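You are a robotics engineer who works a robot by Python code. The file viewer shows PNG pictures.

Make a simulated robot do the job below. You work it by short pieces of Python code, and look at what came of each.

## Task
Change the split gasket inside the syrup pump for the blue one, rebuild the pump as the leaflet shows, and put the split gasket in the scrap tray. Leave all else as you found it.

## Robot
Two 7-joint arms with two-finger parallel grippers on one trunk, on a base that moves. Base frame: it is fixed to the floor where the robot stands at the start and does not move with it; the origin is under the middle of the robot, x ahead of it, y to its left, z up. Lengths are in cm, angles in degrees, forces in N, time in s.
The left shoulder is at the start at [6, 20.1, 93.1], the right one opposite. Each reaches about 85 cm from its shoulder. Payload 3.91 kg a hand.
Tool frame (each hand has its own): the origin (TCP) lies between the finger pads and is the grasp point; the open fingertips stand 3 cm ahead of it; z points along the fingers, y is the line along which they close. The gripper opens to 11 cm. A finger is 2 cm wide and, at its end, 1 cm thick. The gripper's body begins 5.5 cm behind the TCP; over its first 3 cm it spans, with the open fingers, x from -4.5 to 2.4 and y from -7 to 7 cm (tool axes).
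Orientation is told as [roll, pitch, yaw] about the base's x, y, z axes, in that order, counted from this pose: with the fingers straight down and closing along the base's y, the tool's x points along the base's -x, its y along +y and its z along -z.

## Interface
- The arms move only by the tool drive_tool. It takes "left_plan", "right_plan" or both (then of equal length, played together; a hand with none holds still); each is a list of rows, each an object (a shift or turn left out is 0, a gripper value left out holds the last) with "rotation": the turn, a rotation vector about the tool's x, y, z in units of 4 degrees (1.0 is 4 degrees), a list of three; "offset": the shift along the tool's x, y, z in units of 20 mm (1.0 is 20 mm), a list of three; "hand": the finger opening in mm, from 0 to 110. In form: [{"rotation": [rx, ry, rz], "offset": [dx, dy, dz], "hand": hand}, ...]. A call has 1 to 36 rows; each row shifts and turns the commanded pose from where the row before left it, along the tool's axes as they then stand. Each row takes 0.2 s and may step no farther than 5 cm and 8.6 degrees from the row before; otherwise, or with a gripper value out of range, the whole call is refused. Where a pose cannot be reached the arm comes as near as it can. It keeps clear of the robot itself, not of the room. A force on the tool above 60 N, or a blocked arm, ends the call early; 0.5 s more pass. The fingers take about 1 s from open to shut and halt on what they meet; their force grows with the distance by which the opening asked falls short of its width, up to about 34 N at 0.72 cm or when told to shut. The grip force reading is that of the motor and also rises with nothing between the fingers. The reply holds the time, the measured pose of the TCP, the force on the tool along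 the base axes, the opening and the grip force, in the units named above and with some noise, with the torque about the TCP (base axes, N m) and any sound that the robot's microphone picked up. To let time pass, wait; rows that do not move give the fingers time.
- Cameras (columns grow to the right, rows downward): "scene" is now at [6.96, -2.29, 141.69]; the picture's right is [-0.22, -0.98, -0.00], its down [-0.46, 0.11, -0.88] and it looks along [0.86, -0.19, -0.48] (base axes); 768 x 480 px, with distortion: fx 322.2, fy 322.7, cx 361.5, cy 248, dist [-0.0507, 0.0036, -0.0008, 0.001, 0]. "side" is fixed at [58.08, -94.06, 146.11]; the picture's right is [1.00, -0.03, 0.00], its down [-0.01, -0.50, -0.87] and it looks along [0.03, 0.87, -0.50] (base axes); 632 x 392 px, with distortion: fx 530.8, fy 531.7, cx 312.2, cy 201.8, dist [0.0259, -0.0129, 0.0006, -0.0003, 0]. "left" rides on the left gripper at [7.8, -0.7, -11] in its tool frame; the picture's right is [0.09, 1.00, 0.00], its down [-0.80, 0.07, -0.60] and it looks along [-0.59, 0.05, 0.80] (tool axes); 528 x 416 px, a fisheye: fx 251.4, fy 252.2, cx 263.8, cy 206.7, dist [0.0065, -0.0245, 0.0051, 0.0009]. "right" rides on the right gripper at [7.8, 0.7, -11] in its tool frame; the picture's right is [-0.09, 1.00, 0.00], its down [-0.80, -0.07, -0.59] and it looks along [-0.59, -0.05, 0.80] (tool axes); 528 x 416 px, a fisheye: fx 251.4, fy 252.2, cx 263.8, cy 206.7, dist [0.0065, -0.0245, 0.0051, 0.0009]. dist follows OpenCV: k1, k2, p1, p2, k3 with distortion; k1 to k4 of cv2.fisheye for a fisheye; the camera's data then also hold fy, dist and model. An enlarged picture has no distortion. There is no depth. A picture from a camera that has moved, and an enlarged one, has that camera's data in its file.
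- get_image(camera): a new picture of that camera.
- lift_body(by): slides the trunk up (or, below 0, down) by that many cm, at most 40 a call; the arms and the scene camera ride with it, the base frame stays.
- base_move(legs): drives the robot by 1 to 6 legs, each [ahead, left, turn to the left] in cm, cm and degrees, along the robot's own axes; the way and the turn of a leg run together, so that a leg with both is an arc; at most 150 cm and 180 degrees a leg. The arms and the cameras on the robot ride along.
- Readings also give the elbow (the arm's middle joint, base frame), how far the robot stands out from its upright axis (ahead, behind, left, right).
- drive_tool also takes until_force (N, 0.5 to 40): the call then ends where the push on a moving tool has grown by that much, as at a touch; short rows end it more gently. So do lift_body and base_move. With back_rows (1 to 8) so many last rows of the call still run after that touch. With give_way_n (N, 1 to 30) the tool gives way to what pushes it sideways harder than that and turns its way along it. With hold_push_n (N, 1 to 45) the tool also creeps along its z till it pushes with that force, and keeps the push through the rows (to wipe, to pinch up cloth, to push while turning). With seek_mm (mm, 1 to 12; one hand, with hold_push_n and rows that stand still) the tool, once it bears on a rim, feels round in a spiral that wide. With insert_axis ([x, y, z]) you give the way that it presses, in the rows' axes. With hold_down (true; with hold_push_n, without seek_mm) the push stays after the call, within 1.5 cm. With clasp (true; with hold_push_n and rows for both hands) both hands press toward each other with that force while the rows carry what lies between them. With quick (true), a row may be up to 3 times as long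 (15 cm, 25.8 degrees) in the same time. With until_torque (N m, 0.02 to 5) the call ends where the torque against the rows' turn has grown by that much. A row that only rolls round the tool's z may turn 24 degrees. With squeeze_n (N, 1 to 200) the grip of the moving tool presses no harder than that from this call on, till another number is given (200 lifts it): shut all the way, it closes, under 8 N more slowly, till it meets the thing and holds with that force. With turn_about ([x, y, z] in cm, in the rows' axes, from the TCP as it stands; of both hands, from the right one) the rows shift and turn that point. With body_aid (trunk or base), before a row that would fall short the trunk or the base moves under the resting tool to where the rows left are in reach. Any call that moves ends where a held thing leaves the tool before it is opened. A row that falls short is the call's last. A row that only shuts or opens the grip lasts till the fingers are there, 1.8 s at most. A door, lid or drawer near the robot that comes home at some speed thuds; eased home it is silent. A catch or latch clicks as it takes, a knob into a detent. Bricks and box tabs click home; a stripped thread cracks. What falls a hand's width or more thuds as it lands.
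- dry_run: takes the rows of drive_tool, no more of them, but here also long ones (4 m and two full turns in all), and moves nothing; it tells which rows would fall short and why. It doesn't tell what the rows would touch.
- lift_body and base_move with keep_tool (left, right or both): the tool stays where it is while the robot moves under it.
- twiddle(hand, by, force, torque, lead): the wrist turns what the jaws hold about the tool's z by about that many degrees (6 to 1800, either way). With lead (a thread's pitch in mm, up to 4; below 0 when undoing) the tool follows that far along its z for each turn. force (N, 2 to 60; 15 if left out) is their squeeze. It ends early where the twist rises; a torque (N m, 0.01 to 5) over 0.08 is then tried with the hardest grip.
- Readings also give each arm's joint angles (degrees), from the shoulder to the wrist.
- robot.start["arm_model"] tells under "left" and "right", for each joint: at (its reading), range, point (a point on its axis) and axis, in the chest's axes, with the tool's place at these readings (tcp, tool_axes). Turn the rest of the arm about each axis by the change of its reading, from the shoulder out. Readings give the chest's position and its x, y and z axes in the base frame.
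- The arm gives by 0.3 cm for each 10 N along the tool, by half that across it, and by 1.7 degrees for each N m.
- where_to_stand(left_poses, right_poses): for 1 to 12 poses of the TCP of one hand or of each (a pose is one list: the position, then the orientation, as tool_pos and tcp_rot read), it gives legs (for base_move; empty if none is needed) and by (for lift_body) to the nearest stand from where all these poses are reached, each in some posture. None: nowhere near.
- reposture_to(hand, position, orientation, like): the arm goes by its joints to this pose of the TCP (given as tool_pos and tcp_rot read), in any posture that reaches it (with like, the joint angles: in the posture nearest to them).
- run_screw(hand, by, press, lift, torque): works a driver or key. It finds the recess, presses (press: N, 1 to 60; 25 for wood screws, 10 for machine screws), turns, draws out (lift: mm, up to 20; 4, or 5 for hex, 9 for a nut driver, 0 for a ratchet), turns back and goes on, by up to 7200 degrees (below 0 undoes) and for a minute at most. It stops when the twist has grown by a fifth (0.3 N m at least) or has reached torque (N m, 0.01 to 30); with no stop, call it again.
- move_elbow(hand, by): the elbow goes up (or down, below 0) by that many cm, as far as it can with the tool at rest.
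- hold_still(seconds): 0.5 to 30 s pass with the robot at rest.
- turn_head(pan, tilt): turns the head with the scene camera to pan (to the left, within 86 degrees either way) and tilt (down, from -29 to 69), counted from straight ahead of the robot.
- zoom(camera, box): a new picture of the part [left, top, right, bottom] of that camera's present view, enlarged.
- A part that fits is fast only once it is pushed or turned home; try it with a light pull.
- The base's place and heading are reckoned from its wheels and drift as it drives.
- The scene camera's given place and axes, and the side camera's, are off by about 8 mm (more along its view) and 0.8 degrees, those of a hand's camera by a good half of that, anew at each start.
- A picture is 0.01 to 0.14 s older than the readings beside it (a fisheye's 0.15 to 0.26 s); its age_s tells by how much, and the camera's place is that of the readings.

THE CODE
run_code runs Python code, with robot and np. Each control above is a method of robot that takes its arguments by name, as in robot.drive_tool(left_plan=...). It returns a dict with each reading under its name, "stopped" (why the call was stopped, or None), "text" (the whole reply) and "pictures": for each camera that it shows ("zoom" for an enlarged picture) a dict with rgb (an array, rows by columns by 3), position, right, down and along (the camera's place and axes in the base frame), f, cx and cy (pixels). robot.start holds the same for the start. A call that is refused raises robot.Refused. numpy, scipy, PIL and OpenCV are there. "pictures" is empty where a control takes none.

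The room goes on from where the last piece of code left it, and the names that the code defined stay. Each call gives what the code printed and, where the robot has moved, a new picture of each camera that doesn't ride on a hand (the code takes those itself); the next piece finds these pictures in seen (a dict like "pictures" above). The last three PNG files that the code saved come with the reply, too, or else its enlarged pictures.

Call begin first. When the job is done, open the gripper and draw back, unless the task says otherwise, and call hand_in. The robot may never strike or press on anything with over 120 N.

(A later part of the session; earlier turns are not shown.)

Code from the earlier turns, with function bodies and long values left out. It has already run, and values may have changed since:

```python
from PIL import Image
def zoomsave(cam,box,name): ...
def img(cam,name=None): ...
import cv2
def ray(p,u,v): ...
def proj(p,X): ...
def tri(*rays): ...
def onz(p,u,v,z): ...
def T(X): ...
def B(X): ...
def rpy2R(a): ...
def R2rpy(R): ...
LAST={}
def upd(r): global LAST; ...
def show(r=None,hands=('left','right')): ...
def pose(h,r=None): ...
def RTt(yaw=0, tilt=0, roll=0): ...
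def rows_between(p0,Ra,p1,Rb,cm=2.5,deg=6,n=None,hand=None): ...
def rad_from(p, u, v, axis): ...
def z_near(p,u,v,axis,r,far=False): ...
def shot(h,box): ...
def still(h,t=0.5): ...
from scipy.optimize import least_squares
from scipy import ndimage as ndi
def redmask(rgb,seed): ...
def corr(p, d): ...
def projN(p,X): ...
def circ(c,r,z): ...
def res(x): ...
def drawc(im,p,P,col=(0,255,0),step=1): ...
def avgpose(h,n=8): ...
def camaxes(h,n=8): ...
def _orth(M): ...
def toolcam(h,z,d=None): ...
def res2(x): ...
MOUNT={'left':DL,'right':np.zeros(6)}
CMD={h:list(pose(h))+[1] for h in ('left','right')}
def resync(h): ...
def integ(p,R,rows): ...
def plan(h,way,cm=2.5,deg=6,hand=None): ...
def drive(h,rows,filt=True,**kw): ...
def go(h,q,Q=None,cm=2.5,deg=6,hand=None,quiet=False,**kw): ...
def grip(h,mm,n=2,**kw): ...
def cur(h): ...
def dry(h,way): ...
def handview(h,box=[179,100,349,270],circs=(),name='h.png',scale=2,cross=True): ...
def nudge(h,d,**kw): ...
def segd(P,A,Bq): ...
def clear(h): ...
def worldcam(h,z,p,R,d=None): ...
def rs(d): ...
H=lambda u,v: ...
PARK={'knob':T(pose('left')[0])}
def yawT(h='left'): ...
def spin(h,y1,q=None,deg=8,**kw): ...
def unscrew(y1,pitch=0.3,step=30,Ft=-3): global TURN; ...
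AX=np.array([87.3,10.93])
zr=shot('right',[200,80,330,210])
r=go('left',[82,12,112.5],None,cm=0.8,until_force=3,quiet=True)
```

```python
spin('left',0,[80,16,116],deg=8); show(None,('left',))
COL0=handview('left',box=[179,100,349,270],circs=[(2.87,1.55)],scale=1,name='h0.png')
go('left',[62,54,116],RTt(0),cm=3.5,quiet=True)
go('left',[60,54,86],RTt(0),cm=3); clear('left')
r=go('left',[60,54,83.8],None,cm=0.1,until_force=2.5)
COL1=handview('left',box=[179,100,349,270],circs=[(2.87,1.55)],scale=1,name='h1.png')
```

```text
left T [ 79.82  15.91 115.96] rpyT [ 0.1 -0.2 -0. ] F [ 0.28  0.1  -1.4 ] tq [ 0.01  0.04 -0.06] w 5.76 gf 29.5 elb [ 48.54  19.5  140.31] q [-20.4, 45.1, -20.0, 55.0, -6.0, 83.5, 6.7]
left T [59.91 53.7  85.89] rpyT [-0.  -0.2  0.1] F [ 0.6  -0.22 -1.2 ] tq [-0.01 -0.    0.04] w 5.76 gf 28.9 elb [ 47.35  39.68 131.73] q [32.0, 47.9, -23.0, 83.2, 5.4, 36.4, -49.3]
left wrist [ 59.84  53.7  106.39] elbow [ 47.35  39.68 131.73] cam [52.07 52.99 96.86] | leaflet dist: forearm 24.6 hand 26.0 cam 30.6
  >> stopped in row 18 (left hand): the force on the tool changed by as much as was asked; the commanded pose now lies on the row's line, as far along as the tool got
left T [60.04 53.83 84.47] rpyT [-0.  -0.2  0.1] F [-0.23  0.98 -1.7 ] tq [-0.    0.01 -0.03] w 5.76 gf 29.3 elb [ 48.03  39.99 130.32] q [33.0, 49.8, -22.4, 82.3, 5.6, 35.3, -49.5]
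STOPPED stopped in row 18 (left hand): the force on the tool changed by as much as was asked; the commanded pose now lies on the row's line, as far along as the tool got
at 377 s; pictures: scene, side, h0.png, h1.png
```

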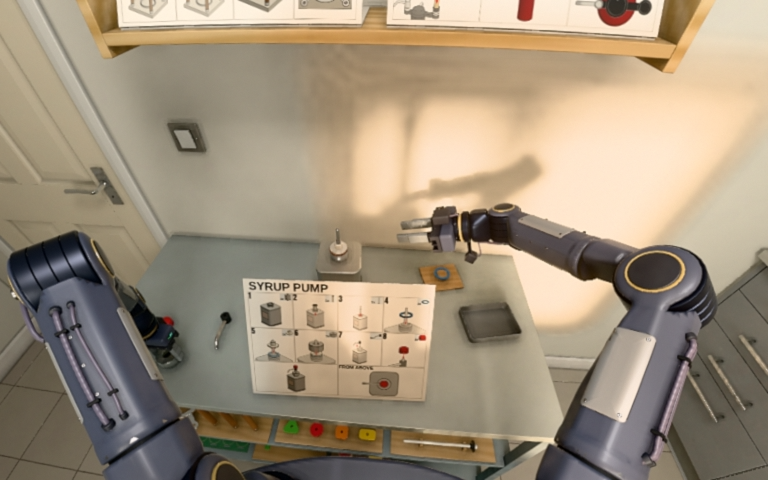

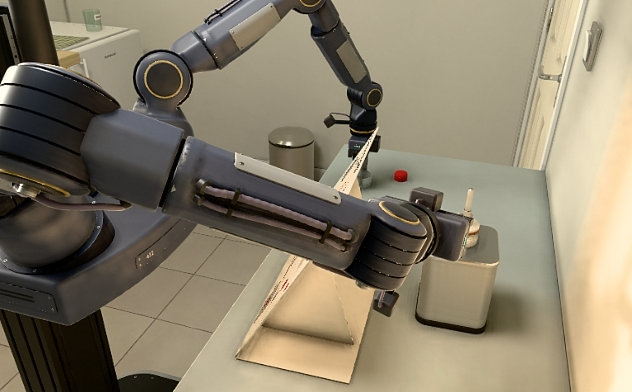

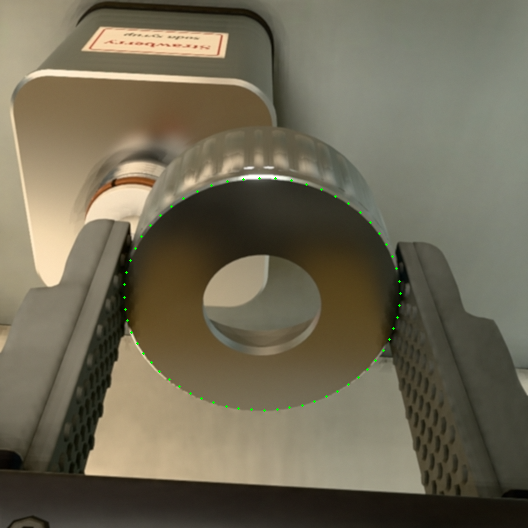

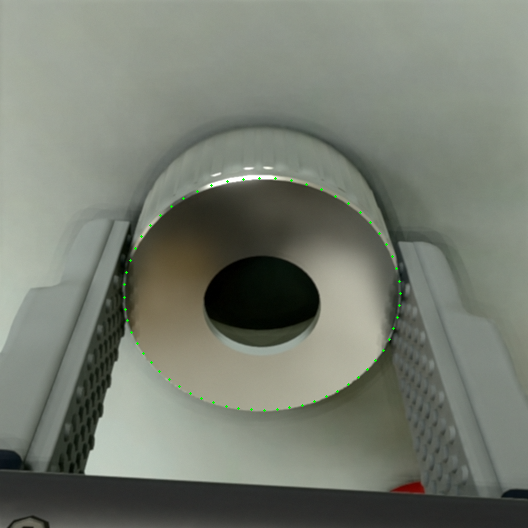

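```python
PARK['collar']=T(pose('left')[0])
grip('left',74,n=3)
go('left',cur('left')+[0,0,6],None,cm=1.5,quiet=True)
go('left',[62,52,114],RTt(0),cm=3.5,quiet=True)
go('left',[80,14,114],RTt(0),cm=3.5,quiet=True,hand=45)
go('left',[*AX,110.5],RTt(0),cm=2)
# right camera level with the gasket
RV=RTt(78,64); av=T(RV[:,2])
go('right',[84.3,-3.5,104],RV,cm=1.5); clear('right')
zr=shot('right',[205,80,325,200]); Image.fromarray(zr['rgb']).resize((1056,1056)).save('z1.png'); ZC=zr; ZCpose=pose('right'); ZCcmd=CMD['right'][:2]
```

```text
left T [ 87.19  10.99 110.54] rpyT [ 0.2  0.  -0.3] F [ 0.8 -1.1 -0.7] tq [-0.01 -0.01  0.  ] w 4.49 gf 0.1 elb [ 55.89  15.72 130.24] q [-16.0, 66.9, -17.0, 25.2, -4.4, 91.8, 8.6]
right T [ 84.21  -3.59 104.33] rpyT [  0.5 -63.9  77.8] F [ 0.22  0.29 -0.8 ] tq [-0.01 -0.01 -0.04] w 3.6 gf 0.1 elb [ 54.93 -33.54 127.03] q [14.7, 61.8, 26.5, 67.4, 28.1, 46.8, -102.2]
right wrist [ 80.5  -21.62 113.35] elbow [ 54.93 -33.54 127.03] cam [ 80.81 -16.48 102.17] | leaflet dist: forearm 14.9 hand 13.0 cam 13.0
at 389 s; pictures: scene, side, z1.png
```

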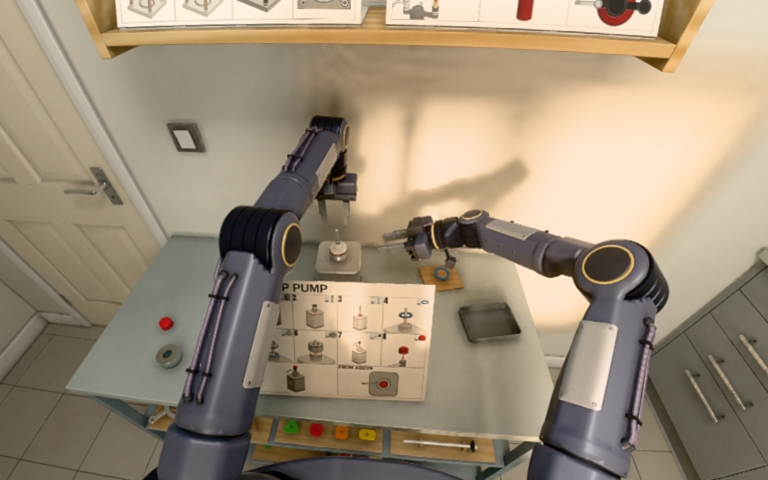

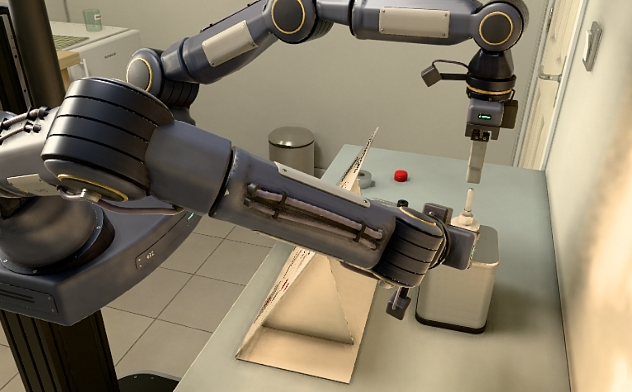

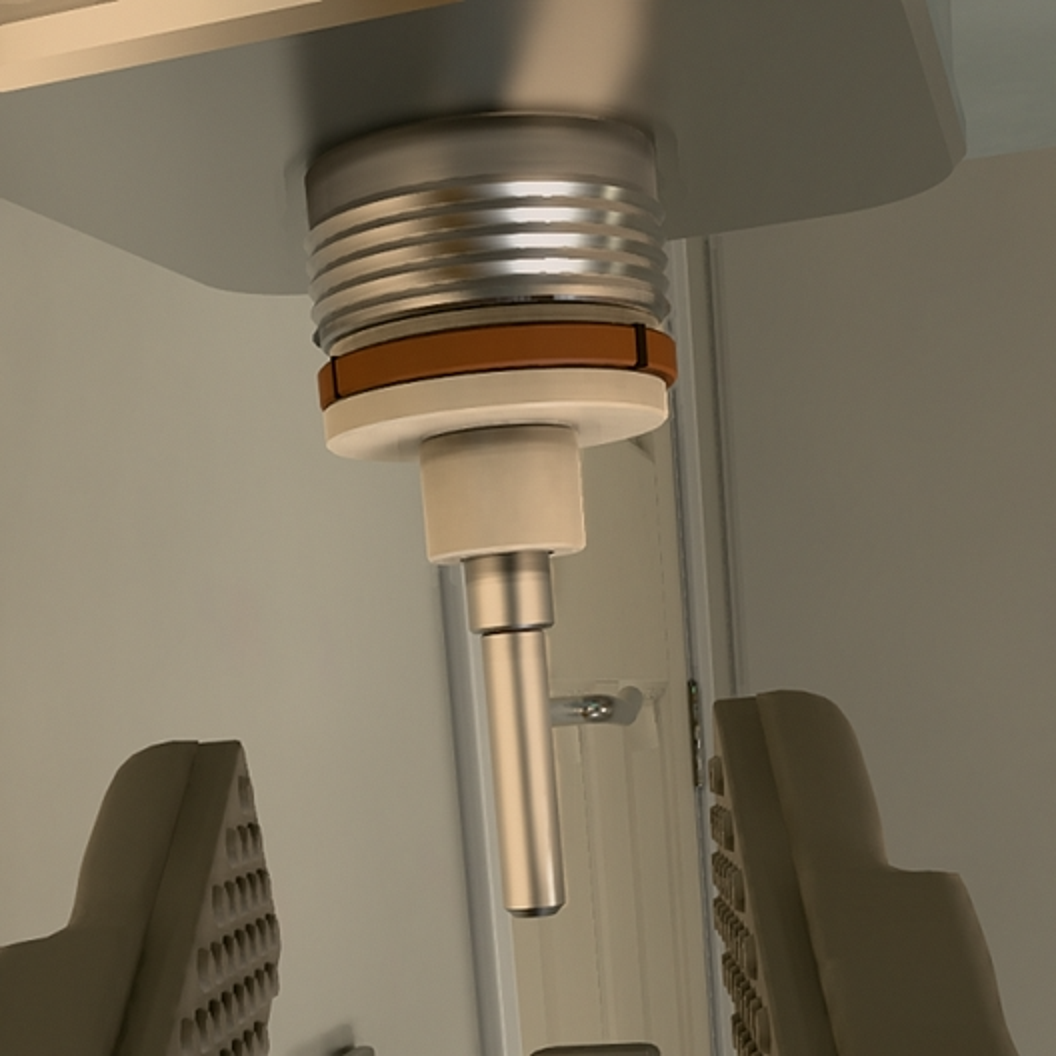

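```python
axb=B([*AX,0])
for pp in (ZCpose,ZCcmd):
    q=worldcam('right',ZC,*pp)
    for n,pts in dict(neck=[(305,180),(656,150)],thread=[(313,335),(671,305)],flange=[(329,350),(662,322)],gasket=[(319,390),(678,362)],disc=[(325,425),(667,400)],sleeve=[(424,510),(583,500)],rod=[(468,590),(553,588)],pin=[(503,880),(565,876)]).items():
        print(n,[rad_from(q,*H(*a),axb) for a in pts],end='; ')
    print()
    for n,(uv,r_) in dict(jartop=((478,117),2.45),necktop=((490,305),2.3),gasketbot=((492,325),2.42),gaskettop=((495,372),2.42),disctop=((497,403),2.3),sleevetop=((505,550),1.07),shoulder=((511,624),0.58),tip=((535,908),0.42)).items(): print(n,z_near(q,*H(*uv),axb,r_),end='; ')
    print()
```

```text
neck [(2.25, 94.82), (-2.43, 94.85)]; thread [(2.35, 96.77), (-2.49, 96.81)]; flange [(2.15, 96.98), (-2.36, 97.01)]; gasket [(2.34, 97.48), (-2.54, 97.54)]; disc [(2.3, 97.94), (-2.36, 98.01)]; sleeve [(1.07, 99.14), (-1.12, 99.19)]; rod [(0.56, 100.25), (-0.61, 100.32)]; pin [(0.42, 104.27), (-0.46, 104.29)]; 
jartop 94.9; necktop 97.03; gasketbot 97.29; gaskettop 97.85; disctop 98.19; sleevetop 99.86; shoulder 100.79; tip 104.68; 
neck [(2.33, 94.69), (-2.35, 94.71)]; thread [(2.42, 96.64), (-2.41, 96.66)]; flange [(2.22, 96.84), (-2.28, 96.86)]; gasket [(2.41, 97.35), (-2.45, 97.39)]; disc [(2.37, 97.8), (-2.27, 97.86)]; sleeve [(1.14, 99.0), (-1.04, 99.05)]; rod [(0.63, 100.1), (-0.54, 100.17)]; pin [(0.48, 104.12), (-0.4, 104.14)]; 
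jartop 94.77; necktop 96.89; gasketbot 97.15; gaskettop 97.7; disctop 98.05; sleevetop 99.71; shoulder 100.64; tip 104.52;
at 389 s; pictures: none, as the robot has not moved
```

```python
go('left',[*AX,104],RTt(0),cm=1.5,quiet=True,hand=38)
go('left',[*AX,101.55],RTt(0),cm=0.6,until_force=4)
kz=cur('left')[2]
hk=handview('left',box=[189,110,339,260],circs=[(2.32,kz-98.27),(1.09,kz-99.93)],name='h0.png')
```

```text
left T [ 87.39  11.03 101.6 ] rpyT [-0.4  0.1 -0.2] F [ 0.76  0.26 -0.3 ] tq [-0.02  0.02  0.  ] w 3.73 gf 0.0 elb [ 56.75  16.34 128.74] q [-14.3, 69.4, -16.4, 36.1, -4.2, 78.1, 8.9]
at 392 s; pictures: scene, side, h0.png
```

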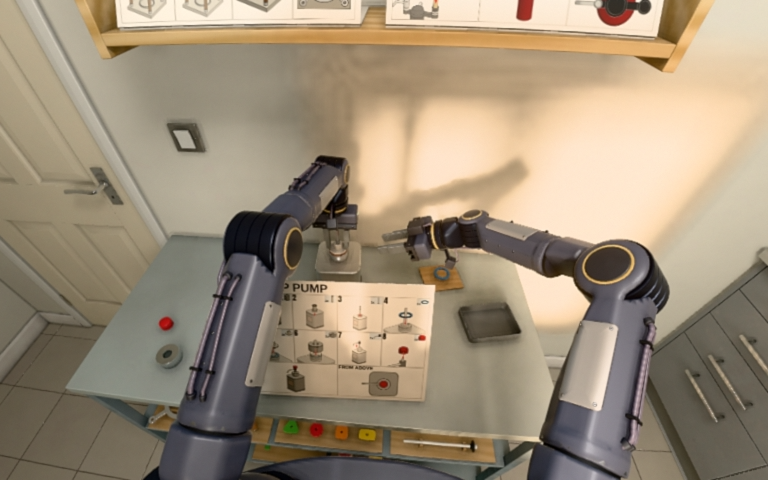

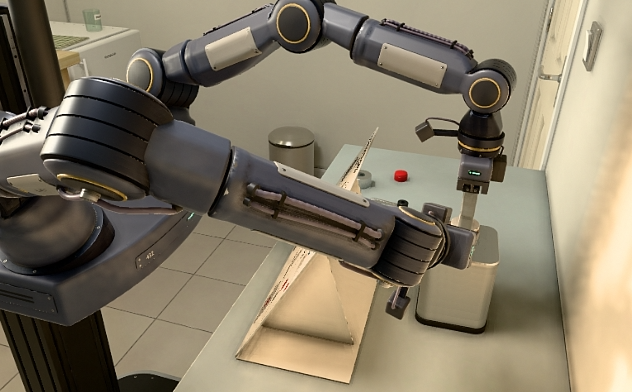

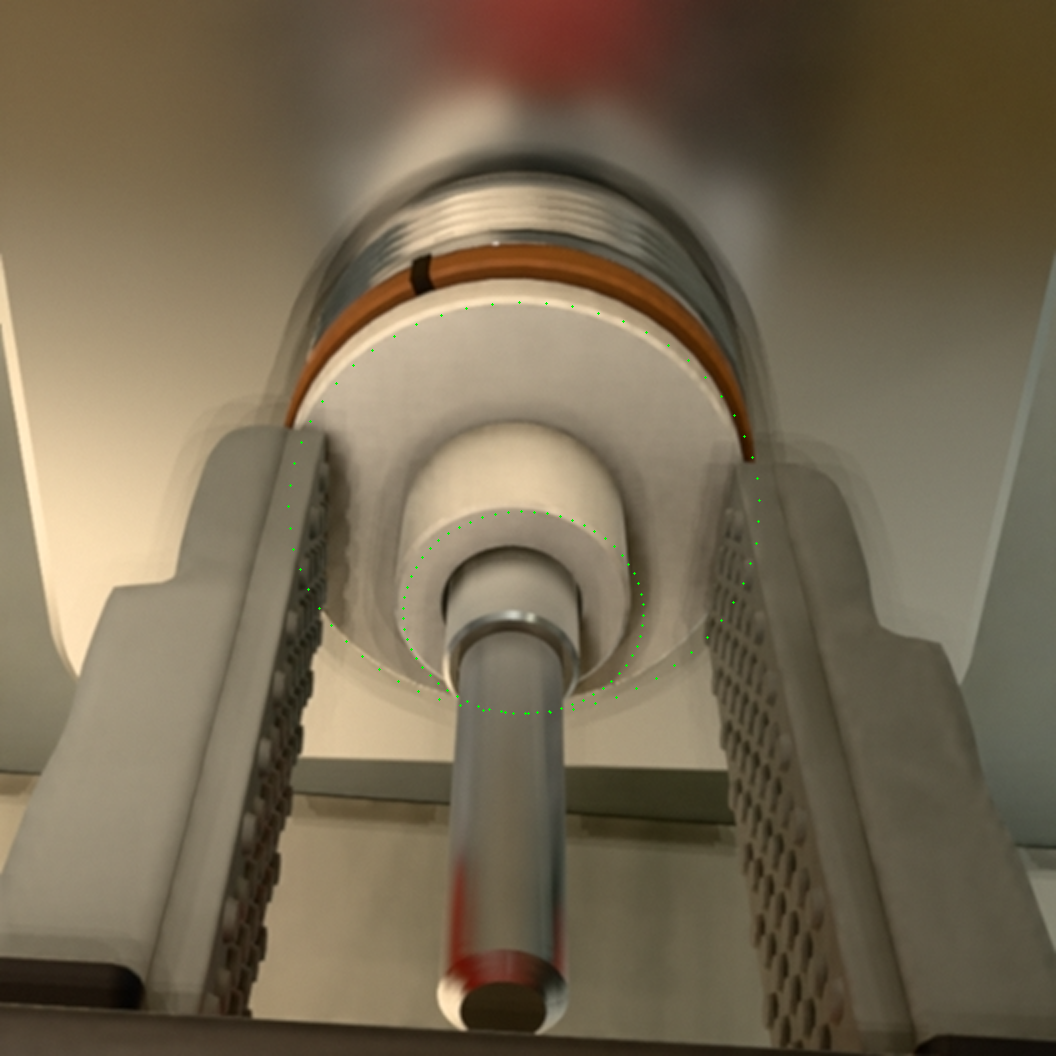

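```python
nudge('left',[-0.05,-0.08,0],filt=False,quiet=True)
r=grip('left',0,squeeze_n=22); r=still('left',0.6); show(r,('left',)); GZ=cur('left').copy(); print(GZ)
G0=handview('left',box=[189,110,339,260],circs=[(2.32,GZ[2]-98.27),(1.09,GZ[2]-99.93)],name='h0.png',scale=1)
r=nudge('left',[0,0,1],cm=0.1,until_force=5,filt=False)
if not r['stopped']: r=nudge('left',[0,0,2],cm=0.2,until_force=4,filt=False)
zr=shot('right',[205,80,325,200]); Image.fromarray(zr['rgb']).resize((1056,1056)).save('z1.png'); ZD=zr
```

```text
left T [ 87.16  10.89 101.63] rpyT [-0.3 -0.2  0.4] F [1.33 0.45 0.3 ] tq [ 0.01 -0.02  0.02] w 2.08 gf 20.0 elb [ 56.65  15.81 128.99] q [-14.7, 69.1, -16.6, 36.9, -4.3, 77.5, 9.6]
[ 87.26  10.86 101.56]
left T [ 87.1   10.79 102.63] rpyT [-0.3 -0.2  0.4] F [-0.61  0.85  0.4 ] tq [-0.02  0.    0.  ] w 2.08 gf 19.5 elb [ 56.73  16.07 129.39] q [-15.0, 68.3, -16.6, 36.7, -4.3, 78.5, 9.7]
left T [ 87.13  10.86 104.63] rpyT [-0.3 -0.2  0.4] F [ 0.13 -0.38  0.4 ] tq [-0.    0.01 -0.03] w 2.08 gf 19.7 elb [ 56.2   16.26 129.92] q [-15.4, 67.5, -16.6, 34.8, -4.4, 81.4, 9.6]
at 399 s; pictures: scene, side, h0.png, z1.png
```

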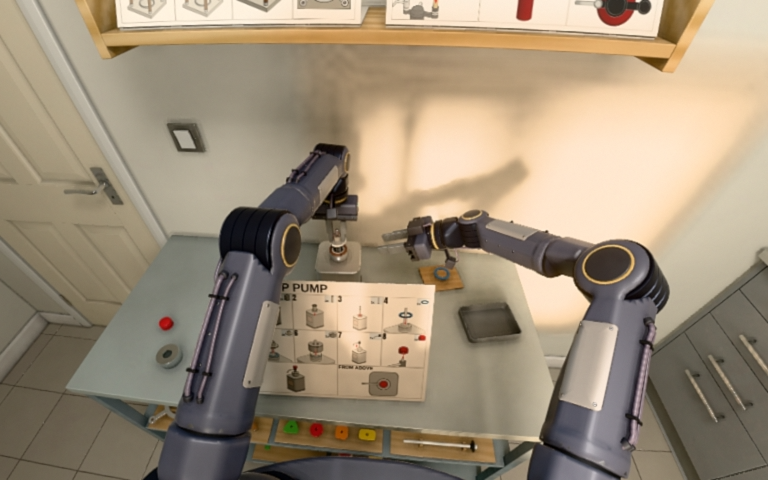

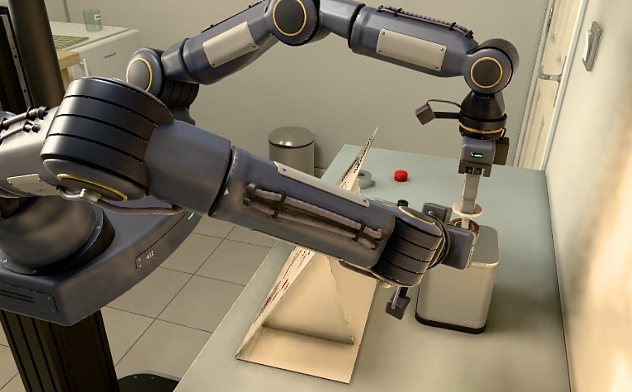

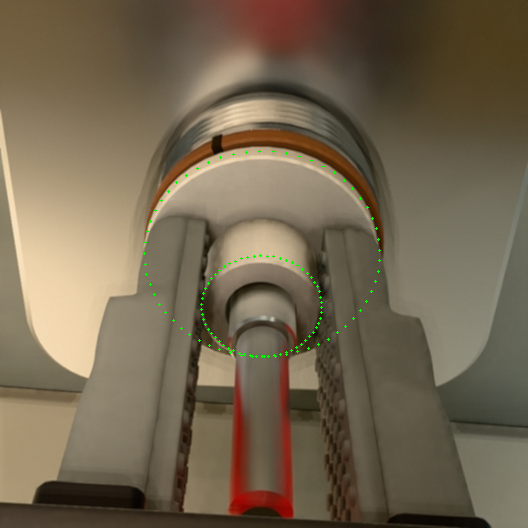

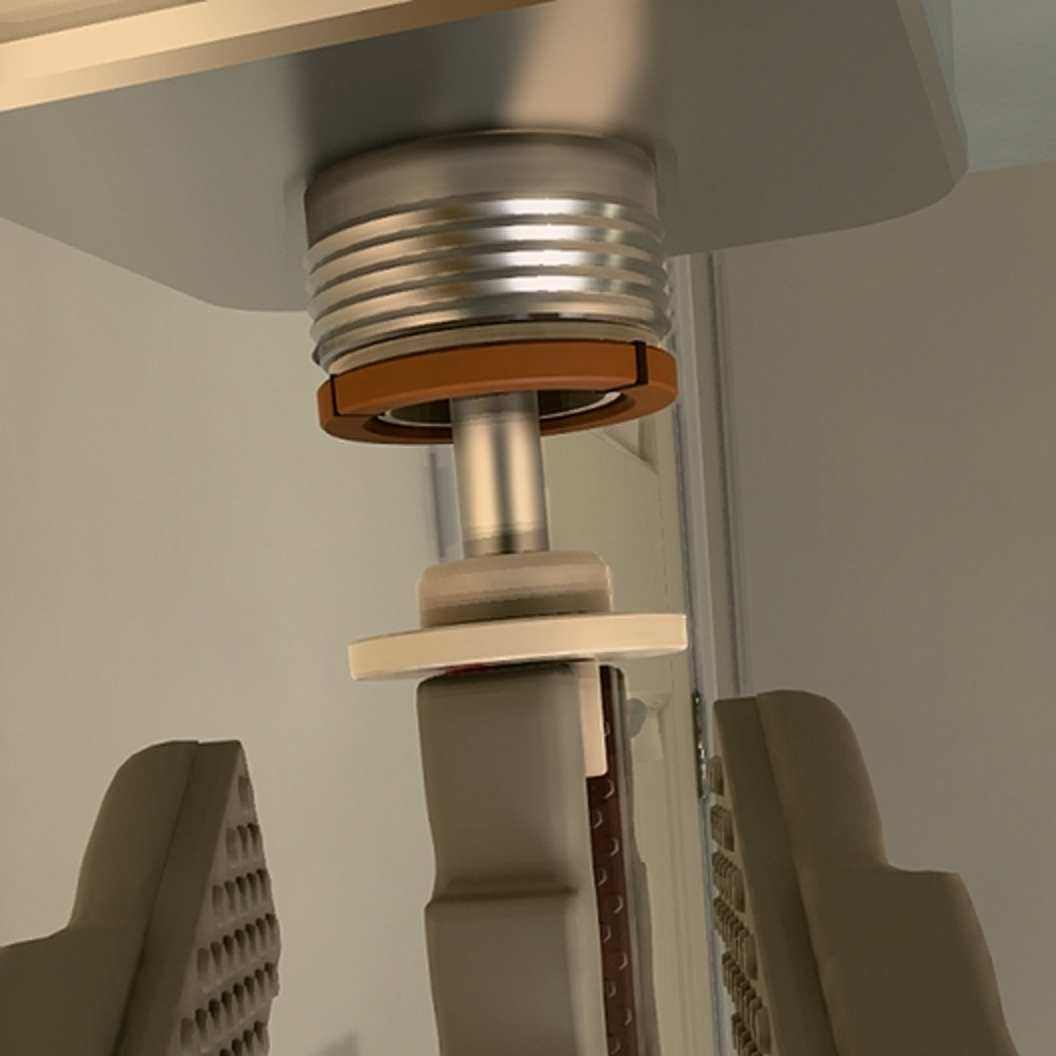

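```python
r=go('left',[*cur('left')[:2],110.6],None,cm=0.4,until_force=3,filt=False,quiet=True); assert not r['stopped']
zr=shot('right',[205,120,325,240]); Image.fromarray(zr['rgb']).save('z1.png')
r=go('left',[82,12,112.5],None,cm=0.8,until_force=3,quiet=True); assert not r['stopped']
go('left',[80,16,116],RTt(0),quiet=True)
G1=handview('left',box=[189,110,339,260],circs=[(2.32,GZ[2]-98.27),(1.09,GZ[2]-99.93)],name=None,scale=1)
go('left',[71,51.5,116],RTt(0),cm=3.5,quiet=True)
go('left',[71,51.5,86],RTt(0),cm=3)
r=go('left',[71,51.5,83.9],None,cm=0.1,until_force=2)
G2=handview('left',box=[189,110,339,260],circs=[(2.32,GZ[2]-98.27),(1.09,GZ[2]-99.93)],name=None,scale=1)
PARK['guide']=T(pose('left')[0])
assert r['stopped']
grip('left',26,n=3); grip('left',38,n=3)
G3=handview('left',box=[189,110,339,260],circs=[(2.32,GZ[2]-98.27),(1.09,GZ[2]-99.93)],name=None,scale=1)
Image.fromarray(np.hstack([G1['rgb'],G2['rgb'],G3['rgb']])).save('m.png')
go('left',cur('left')+[0,0,6],None,cm=1.5,quiet=True)
```

```text
left T [70.96 51.65 85.93] rpyT [-0.2  0.   0.3] F [ 0.56  0.83 -0.1 ] tq [-0.02  0.    0.01] w 2.08 gf 20.0 elb [ 52.    37.66 126.99] q [26.8, 58.0, -20.2, 62.8, 1.4, 48.7, -36.5]
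  >> stopped in row 19 (left hand): the force on the tool changed by as much as was asked; the commanded pose now lies on the row's line, as far along as the tool got
left T [70.94 51.53 84.57] rpyT [-0.2  0.   0.3] F [ 0.66 -0.09 -0.3 ] tq [ 0.01  0.   -0.01] w 2.08 gf 19.9 elb [ 51.99  37.76 126.37] q [27.3, 59.7, -19.9, 62.2, 1.5, 47.6, -36.4]
STOPPED stopped in row 19 (left hand): the force on the tool changed by as much as was asked; the commanded pose now lies on the row's line, as far along as the tool got
at 421 s; pictures: scene, side, z1.png, m.png
```

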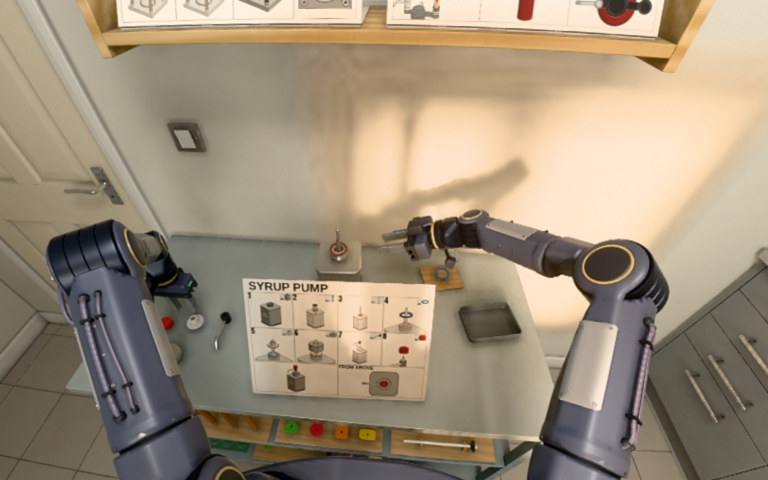

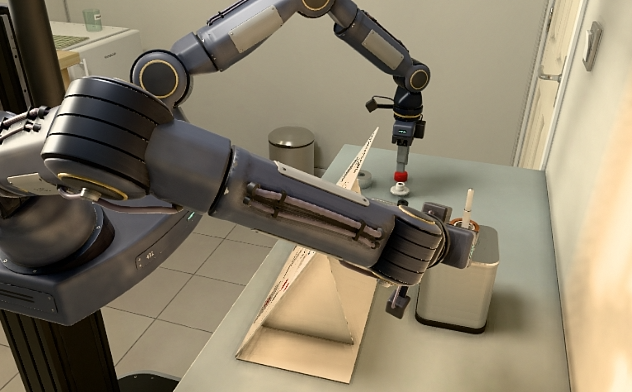

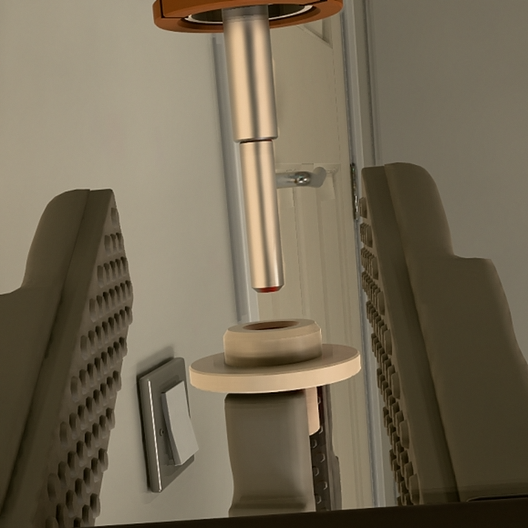

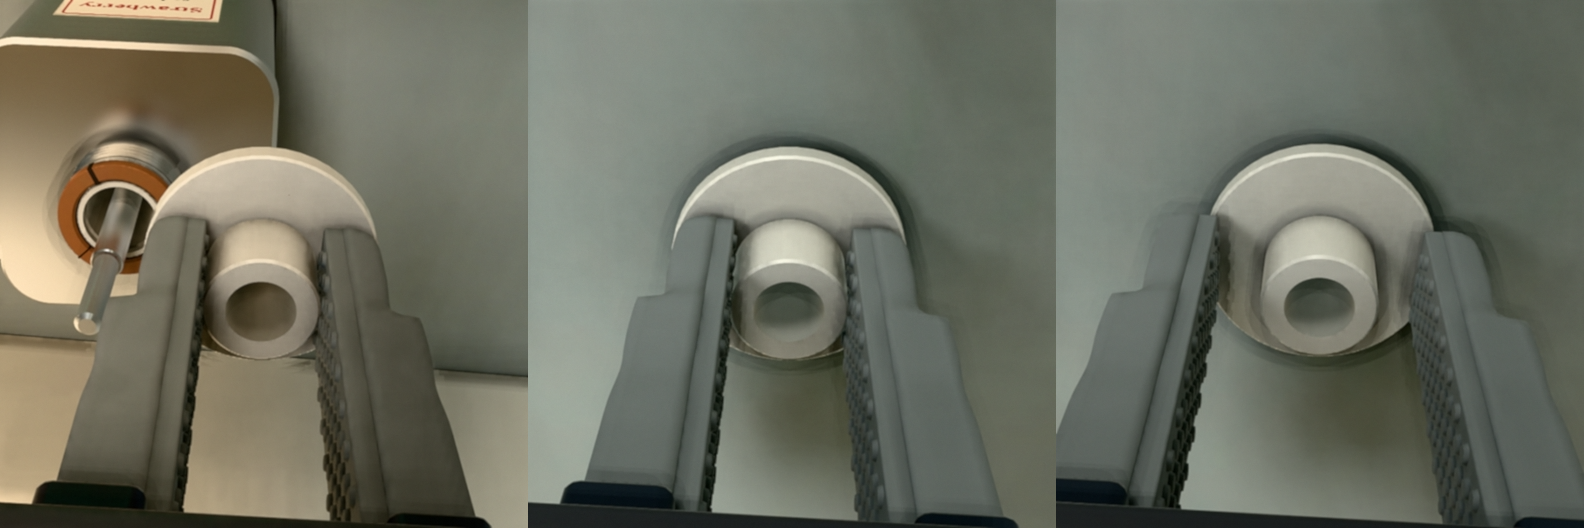

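```python
resync('right')
RK=RTt(27,18); ak=T(RK[:,2]); print(ak)
def tcp_for(tip,a): return np.array(tip,float)-3*a
dry('right',[([78,-8,116],RTt(45,35)),(tcp_for([*AX,108],ak),RK),(tcp_for([*AX,97.25],ak),RK)])
go('right',[78,-8,116],RTt(45,35),cm=2.5,hand=70); clear('right')
r=upd(robot.move_elbow(hand='right',by=4)); 
go('right',tcp_for([*AX,108],ak),RK,cm=2); clear('right')
```

```text
[ 0.28  0.14 -0.95]
every row is in reach
right T [ 78.    -8.31 115.92] rpyT [ -0.  -34.8  45. ] F [-0.1   0.28  0.1 ] tq [0.01 0.01 0.  ] w 6.95 gf 0.1 elb [ 42.02 -25.72 144.25] q [-20.2, 29.7, -9.6, 87.1, 8.2, 39.1, -42.0]
right wrist [ 69.73 -16.58 132.75] elbow [ 42.02 -25.72 144.25] cam [ 68.54 -16.78 120.5 ] | leaflet dist: forearm 25.7 hand 12.4 cam 13.7
right T [ 86.58  10.58 110.8 ] rpyT [ -0.1 -18.1  26.9] F [ 0.69  0.13 -0.3 ] tq [0.01 0.   0.02] w 6.95 gf 0.2 elb [ 51.76  -5.27 129.59] q [-37.4, 75.0, -33.4, 25.8, 14.9, 73.1, -2.8]
right wrist [ 80.88   7.73 130.29] elbow [ 51.76  -5.27 129.59] cam [ 76.6    6.32 118.83] | leaflet dist: forearm 22.7 hand 18.3 cam 14.0
at 427 s; pictures: scene, side
```

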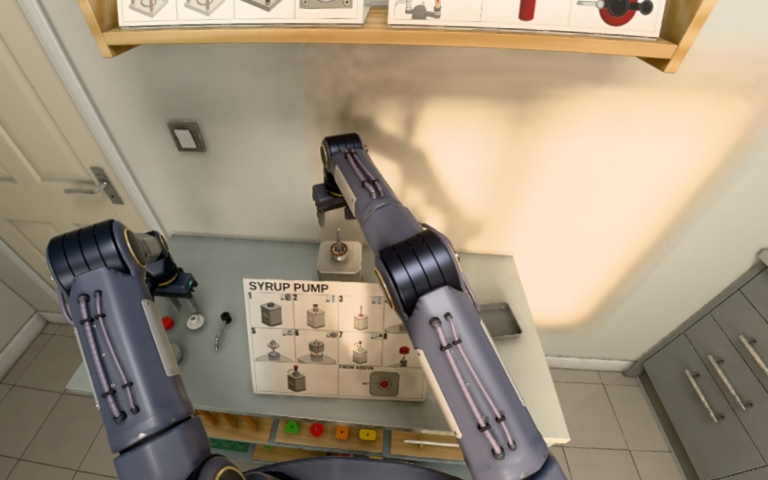

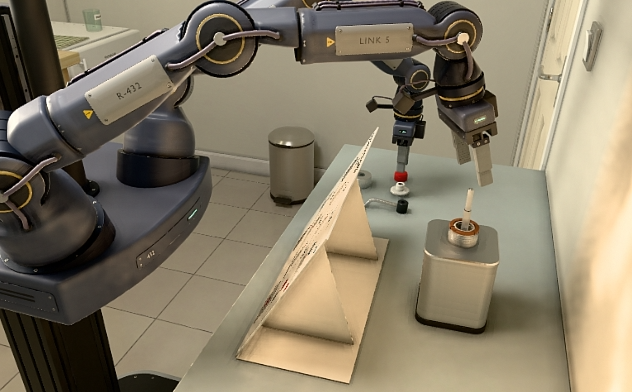

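```python
def worldview(h,box,circs,name='h.png',scale=2,use='cmd'):
    z=shot(h,box); pp=CMD[h][:2] if use=='cmd' else pose(h); q=worldcam(h,z,*pp); im=cv2.resize(z['rgb'],None,fx=scale,fy=scale,interpolation=cv2.INTER_CUBIC)
    for (c,r_,zz) in circs:
        for a in projN(q,circ(B([c[0],c[1],0]),r_,zz))[::2]: cv2.circle(im,(int(round((a[0]+.5)*scale-.5)),int(round((a[1]+.5)*scale-.5))),1,(0,255,0),-1)
    if name: Image.fromarray(im).save(name)
    z['wc']=q; z['cmd']=(CMD[h][0].copy(),CMD[h][1].copy()); z['pose']=pose(h); z['tc']=toolcam(h,z,MOUNT[h]); return z
w1=worldview('right',[199,100,329,230],[(AX,2.43,97.92),(AX,0.42,104.75)],name='h0.png')
go('right',tcp_for([*AX,99],ak),RK,cm=1,until_force=4); clear('right')
w2=worldview('right',[189,110,339,260],[(AX,2.43,97.92),(AX,0.42,104.75),(AX,0.58,100.86)],name='h1.png')
zoomsave('side',[425,170,510,250],'z1.png')
```

```text
right T [ 86.49  10.47 101.84] rpyT [ -0.  -18.3  26.9] F [0.16 0.48 0.  ] tq [0.02 0.02 0.  ] w 6.95 gf 0.0 elb [ 52.07  -4.63 128.04] q [-37.3, 78.0, -31.6, 37.0, 14.9, 59.1, -4.5]
right wrist [ 80.75   7.56 121.3 ] elbow [ 52.07  -4.63 128.04] cam [ 76.49   6.18 109.83] | leaflet dist: forearm 16.4 hand 15.6 cam 8.2
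at 431 s; pictures: scene, side, h0.png, h1.png, z1.png
```

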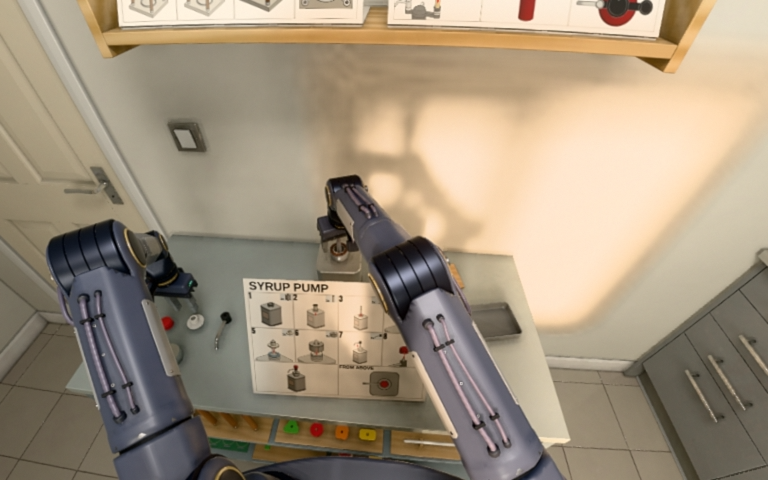

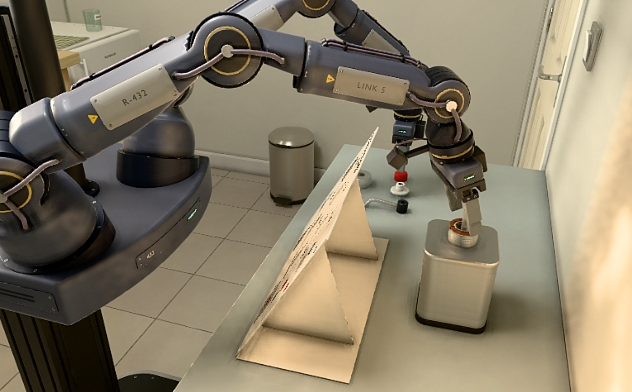

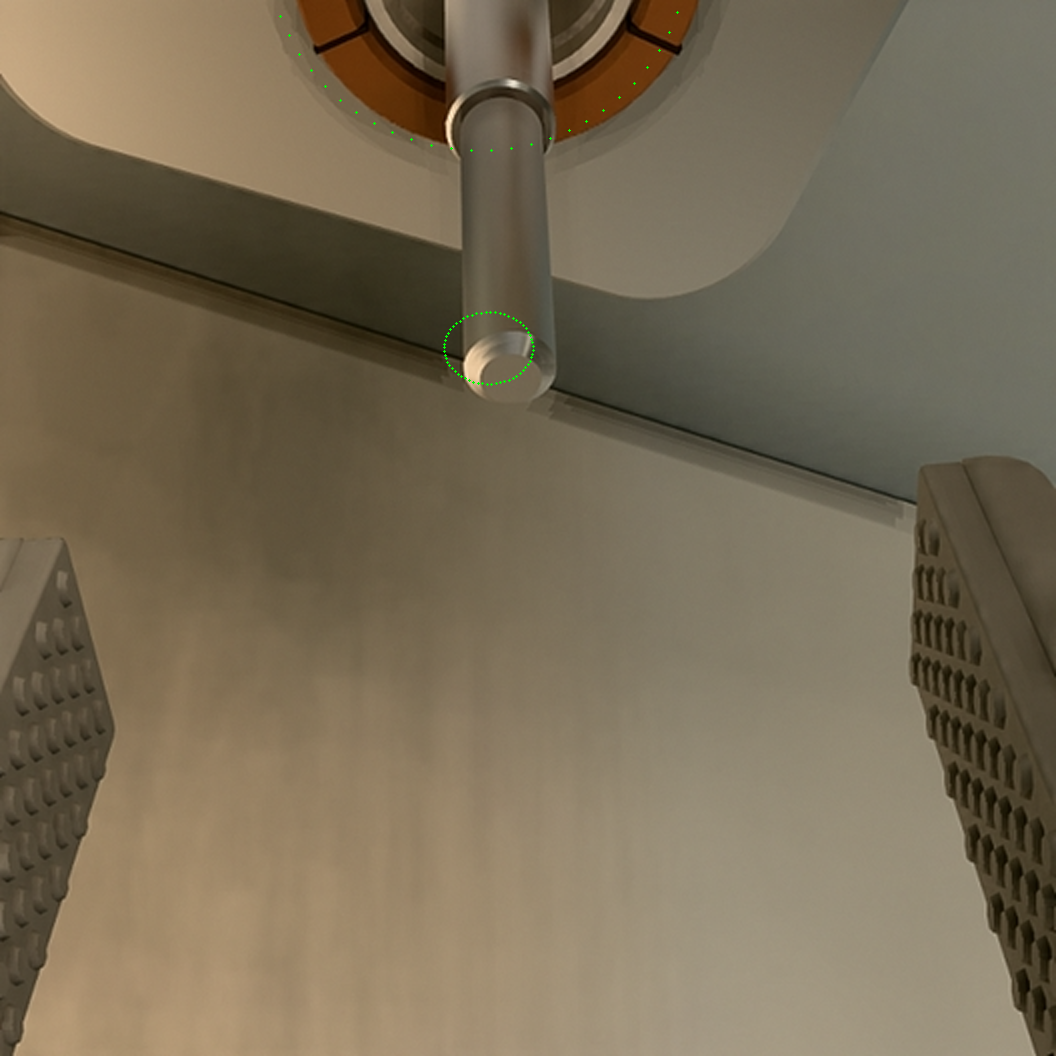

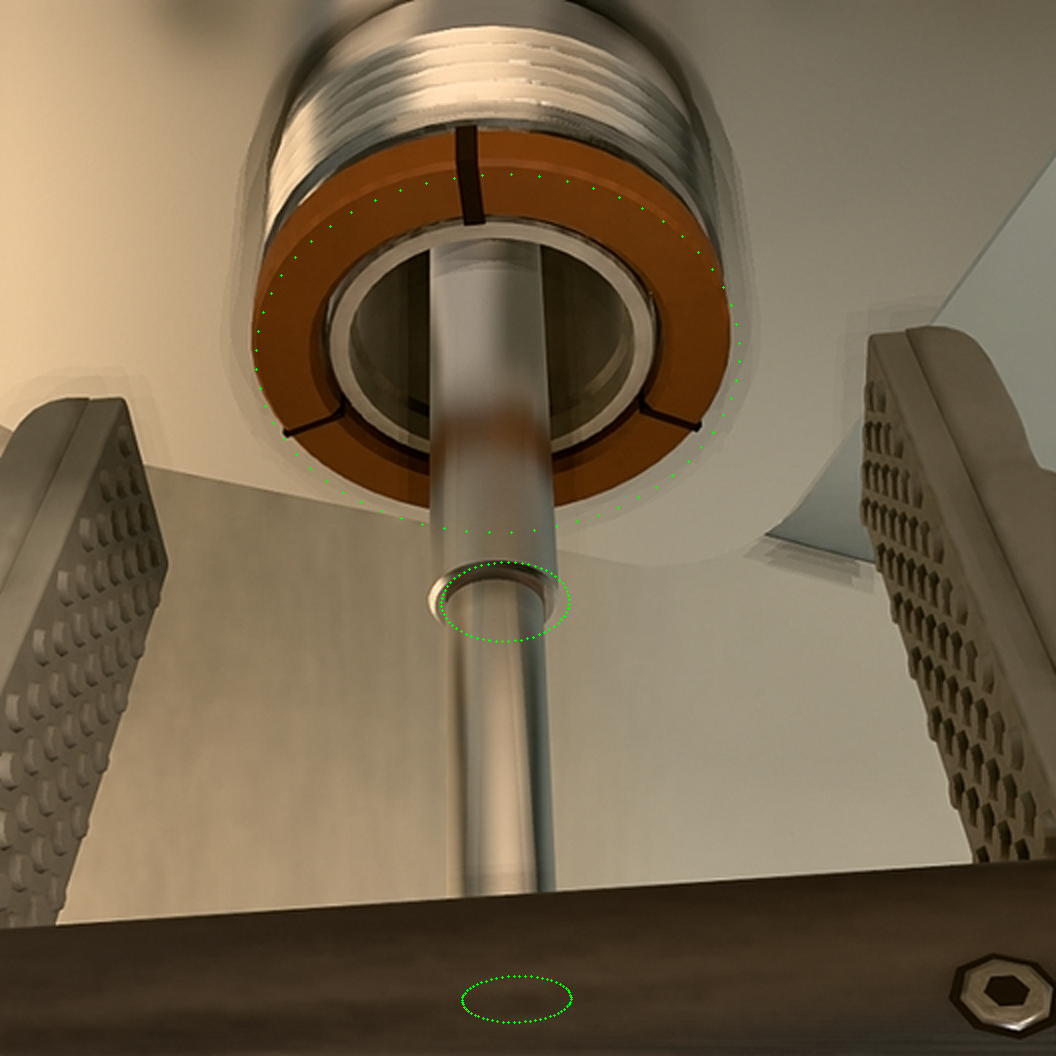

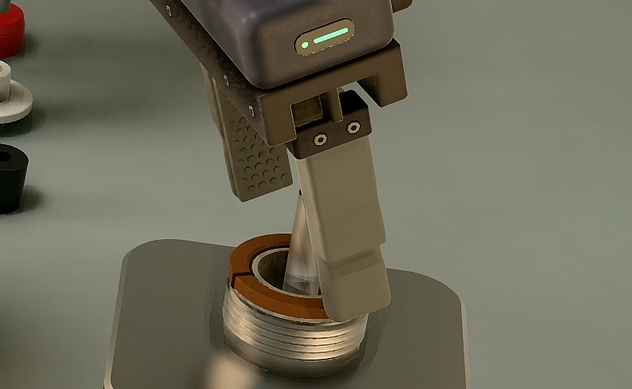

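```python
DIRS=np.array([[np.cos(a),np.sin(a)] for a in np.radians(np.arange(0,360,15))])
def ringmask(rgb,col):
    hsv=cv2.cvtColor(rgb,cv2.COLOR_RGB2HSV).astype(int)
    if col=='blue': m=(hsv[...,0]>88)&(hsv[...,0]<115)&(hsv[...,1]>90)&(hsv[...,2]>25)
    else: m=(hsv[...,0]<16)&(hsv[...,1]>195)&(hsv[...,2]>50)
    m=ndi.binary_opening(m,iterations=2); l,n=ndi.label(m); sz=ndi.sum(m,l,range(1,n+1))
    return np.isin(l,[i+1 for i in range(n) if sz[i]>0.08*max(sz)])
def fitring(views,col,x0,r=2.43,th=0.55,zprior=None,dirs=None,key='wc',verbose=True):
    dirs=DIRS if dirs is None else dirs
    ob=[]
    for z in views:
        ys,xs=np.nonzero(ringmask(z['rgb'],col)); ob.append((np.stack([xs,ys],1)@dirs.T).max(0)+0.5)
    def rs(x):
        c=B([x[0],x[1],0]); P=np.vstack([circ(c,r,x[2]-0.05),circ(c,r-0.05,x[2]),circ(c,r,x[2]-th+0.05)])
        o=[(projN(z[key],P)@dirs.T).max(0)-b for z,b in zip(views,ob)]
        if zprior: o.append([(x[2]-zprior[0])/zprior[1]])
        return np.concatenate(o)
    s_=least_squares(rs,x0,loss='soft_l1')
    if verbose: print('ring top centre',s_.x,'res',np.round(s_.fun,0))
    return s_.x
g=fitring([w2],'brown',[*AX,97.9]); g2=fitring([w2],'brown',[*AX,97.9],zprior=(97.92,0.001))
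```

```text
ring top centre [87.43 10.91 97.61] res [-1. -1. -1.  1.  0.  0.  5.  0.  0.  0. -0. -1. -1.  0. -0.  0. -0.  1.
  1. -0.  0.  0. -0. -0.]
ring top centre [87.22 10.83 97.92] res [ 2.  2.  3.  5.  4.  4.  9.  4.  4.  4.  3.  2.  2.  2.  1.  1. -0.  1.
  1. -0.  1.  1.  1.  2. -0.]
at 431 s; pictures: none, as the robot has not moved
```

```python
go('right',tcp_for([87.3,10.87,97.15],ak),RK,cm=0.5,until_force=4,hand=60)
w3=worldview('right',[189,110,339,260],[(AX,2.43,97.92)],name=None)
r=grip('right',0,squeeze_n=15); r=still('right',0.6); show(r,('right',))
OLD0=worldview('right',[189,110,339,260],[(AX,2.43,97.92)],name='h1.png')
zoomsave('side',[435,195,500,255],'z1.png')
g=fitring([w3],'brown',[*AX,97.9]); print(cur('right')+3*ak)
```

```text
right T [ 86.61  10.54 100.01] rpyT [ -0.  -18.3  26.9] F [-0.16  0.16  0.  ] tq [-0.01 -0.01 -0.01] w 6.0 gf 0.1 elb [ 52.66  -4.26 127.77] q [-36.9, 79.5, -31.3, 37.5, 15.0, 57.1, -4.5]
right T [ 86.61  10.54 100.03] rpyT [ -0.1 -17.9  27.1] F [-0.56 -0.83 -0.3 ] tq [-0.02 -0.03  0.  ] w 4.74 gf 13.7 elb [ 52.61  -4.4  127.34] q [-36.7, 79.7, -31.3, 36.8, 14.8, 57.9, -4.4]
ring top centre [87.49 10.89 97.6 ] res [ 0. -0. -0.  0.  0.  0.  4.  0. -0. -0. -0.  0. -0. -1. -0.  0.  0.  1.
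  1.  1. -0.  0. -1. -0.]
[87.33 10.89 97.15]
at 435 s; pictures: scene, side, h1.png, z1.png
```

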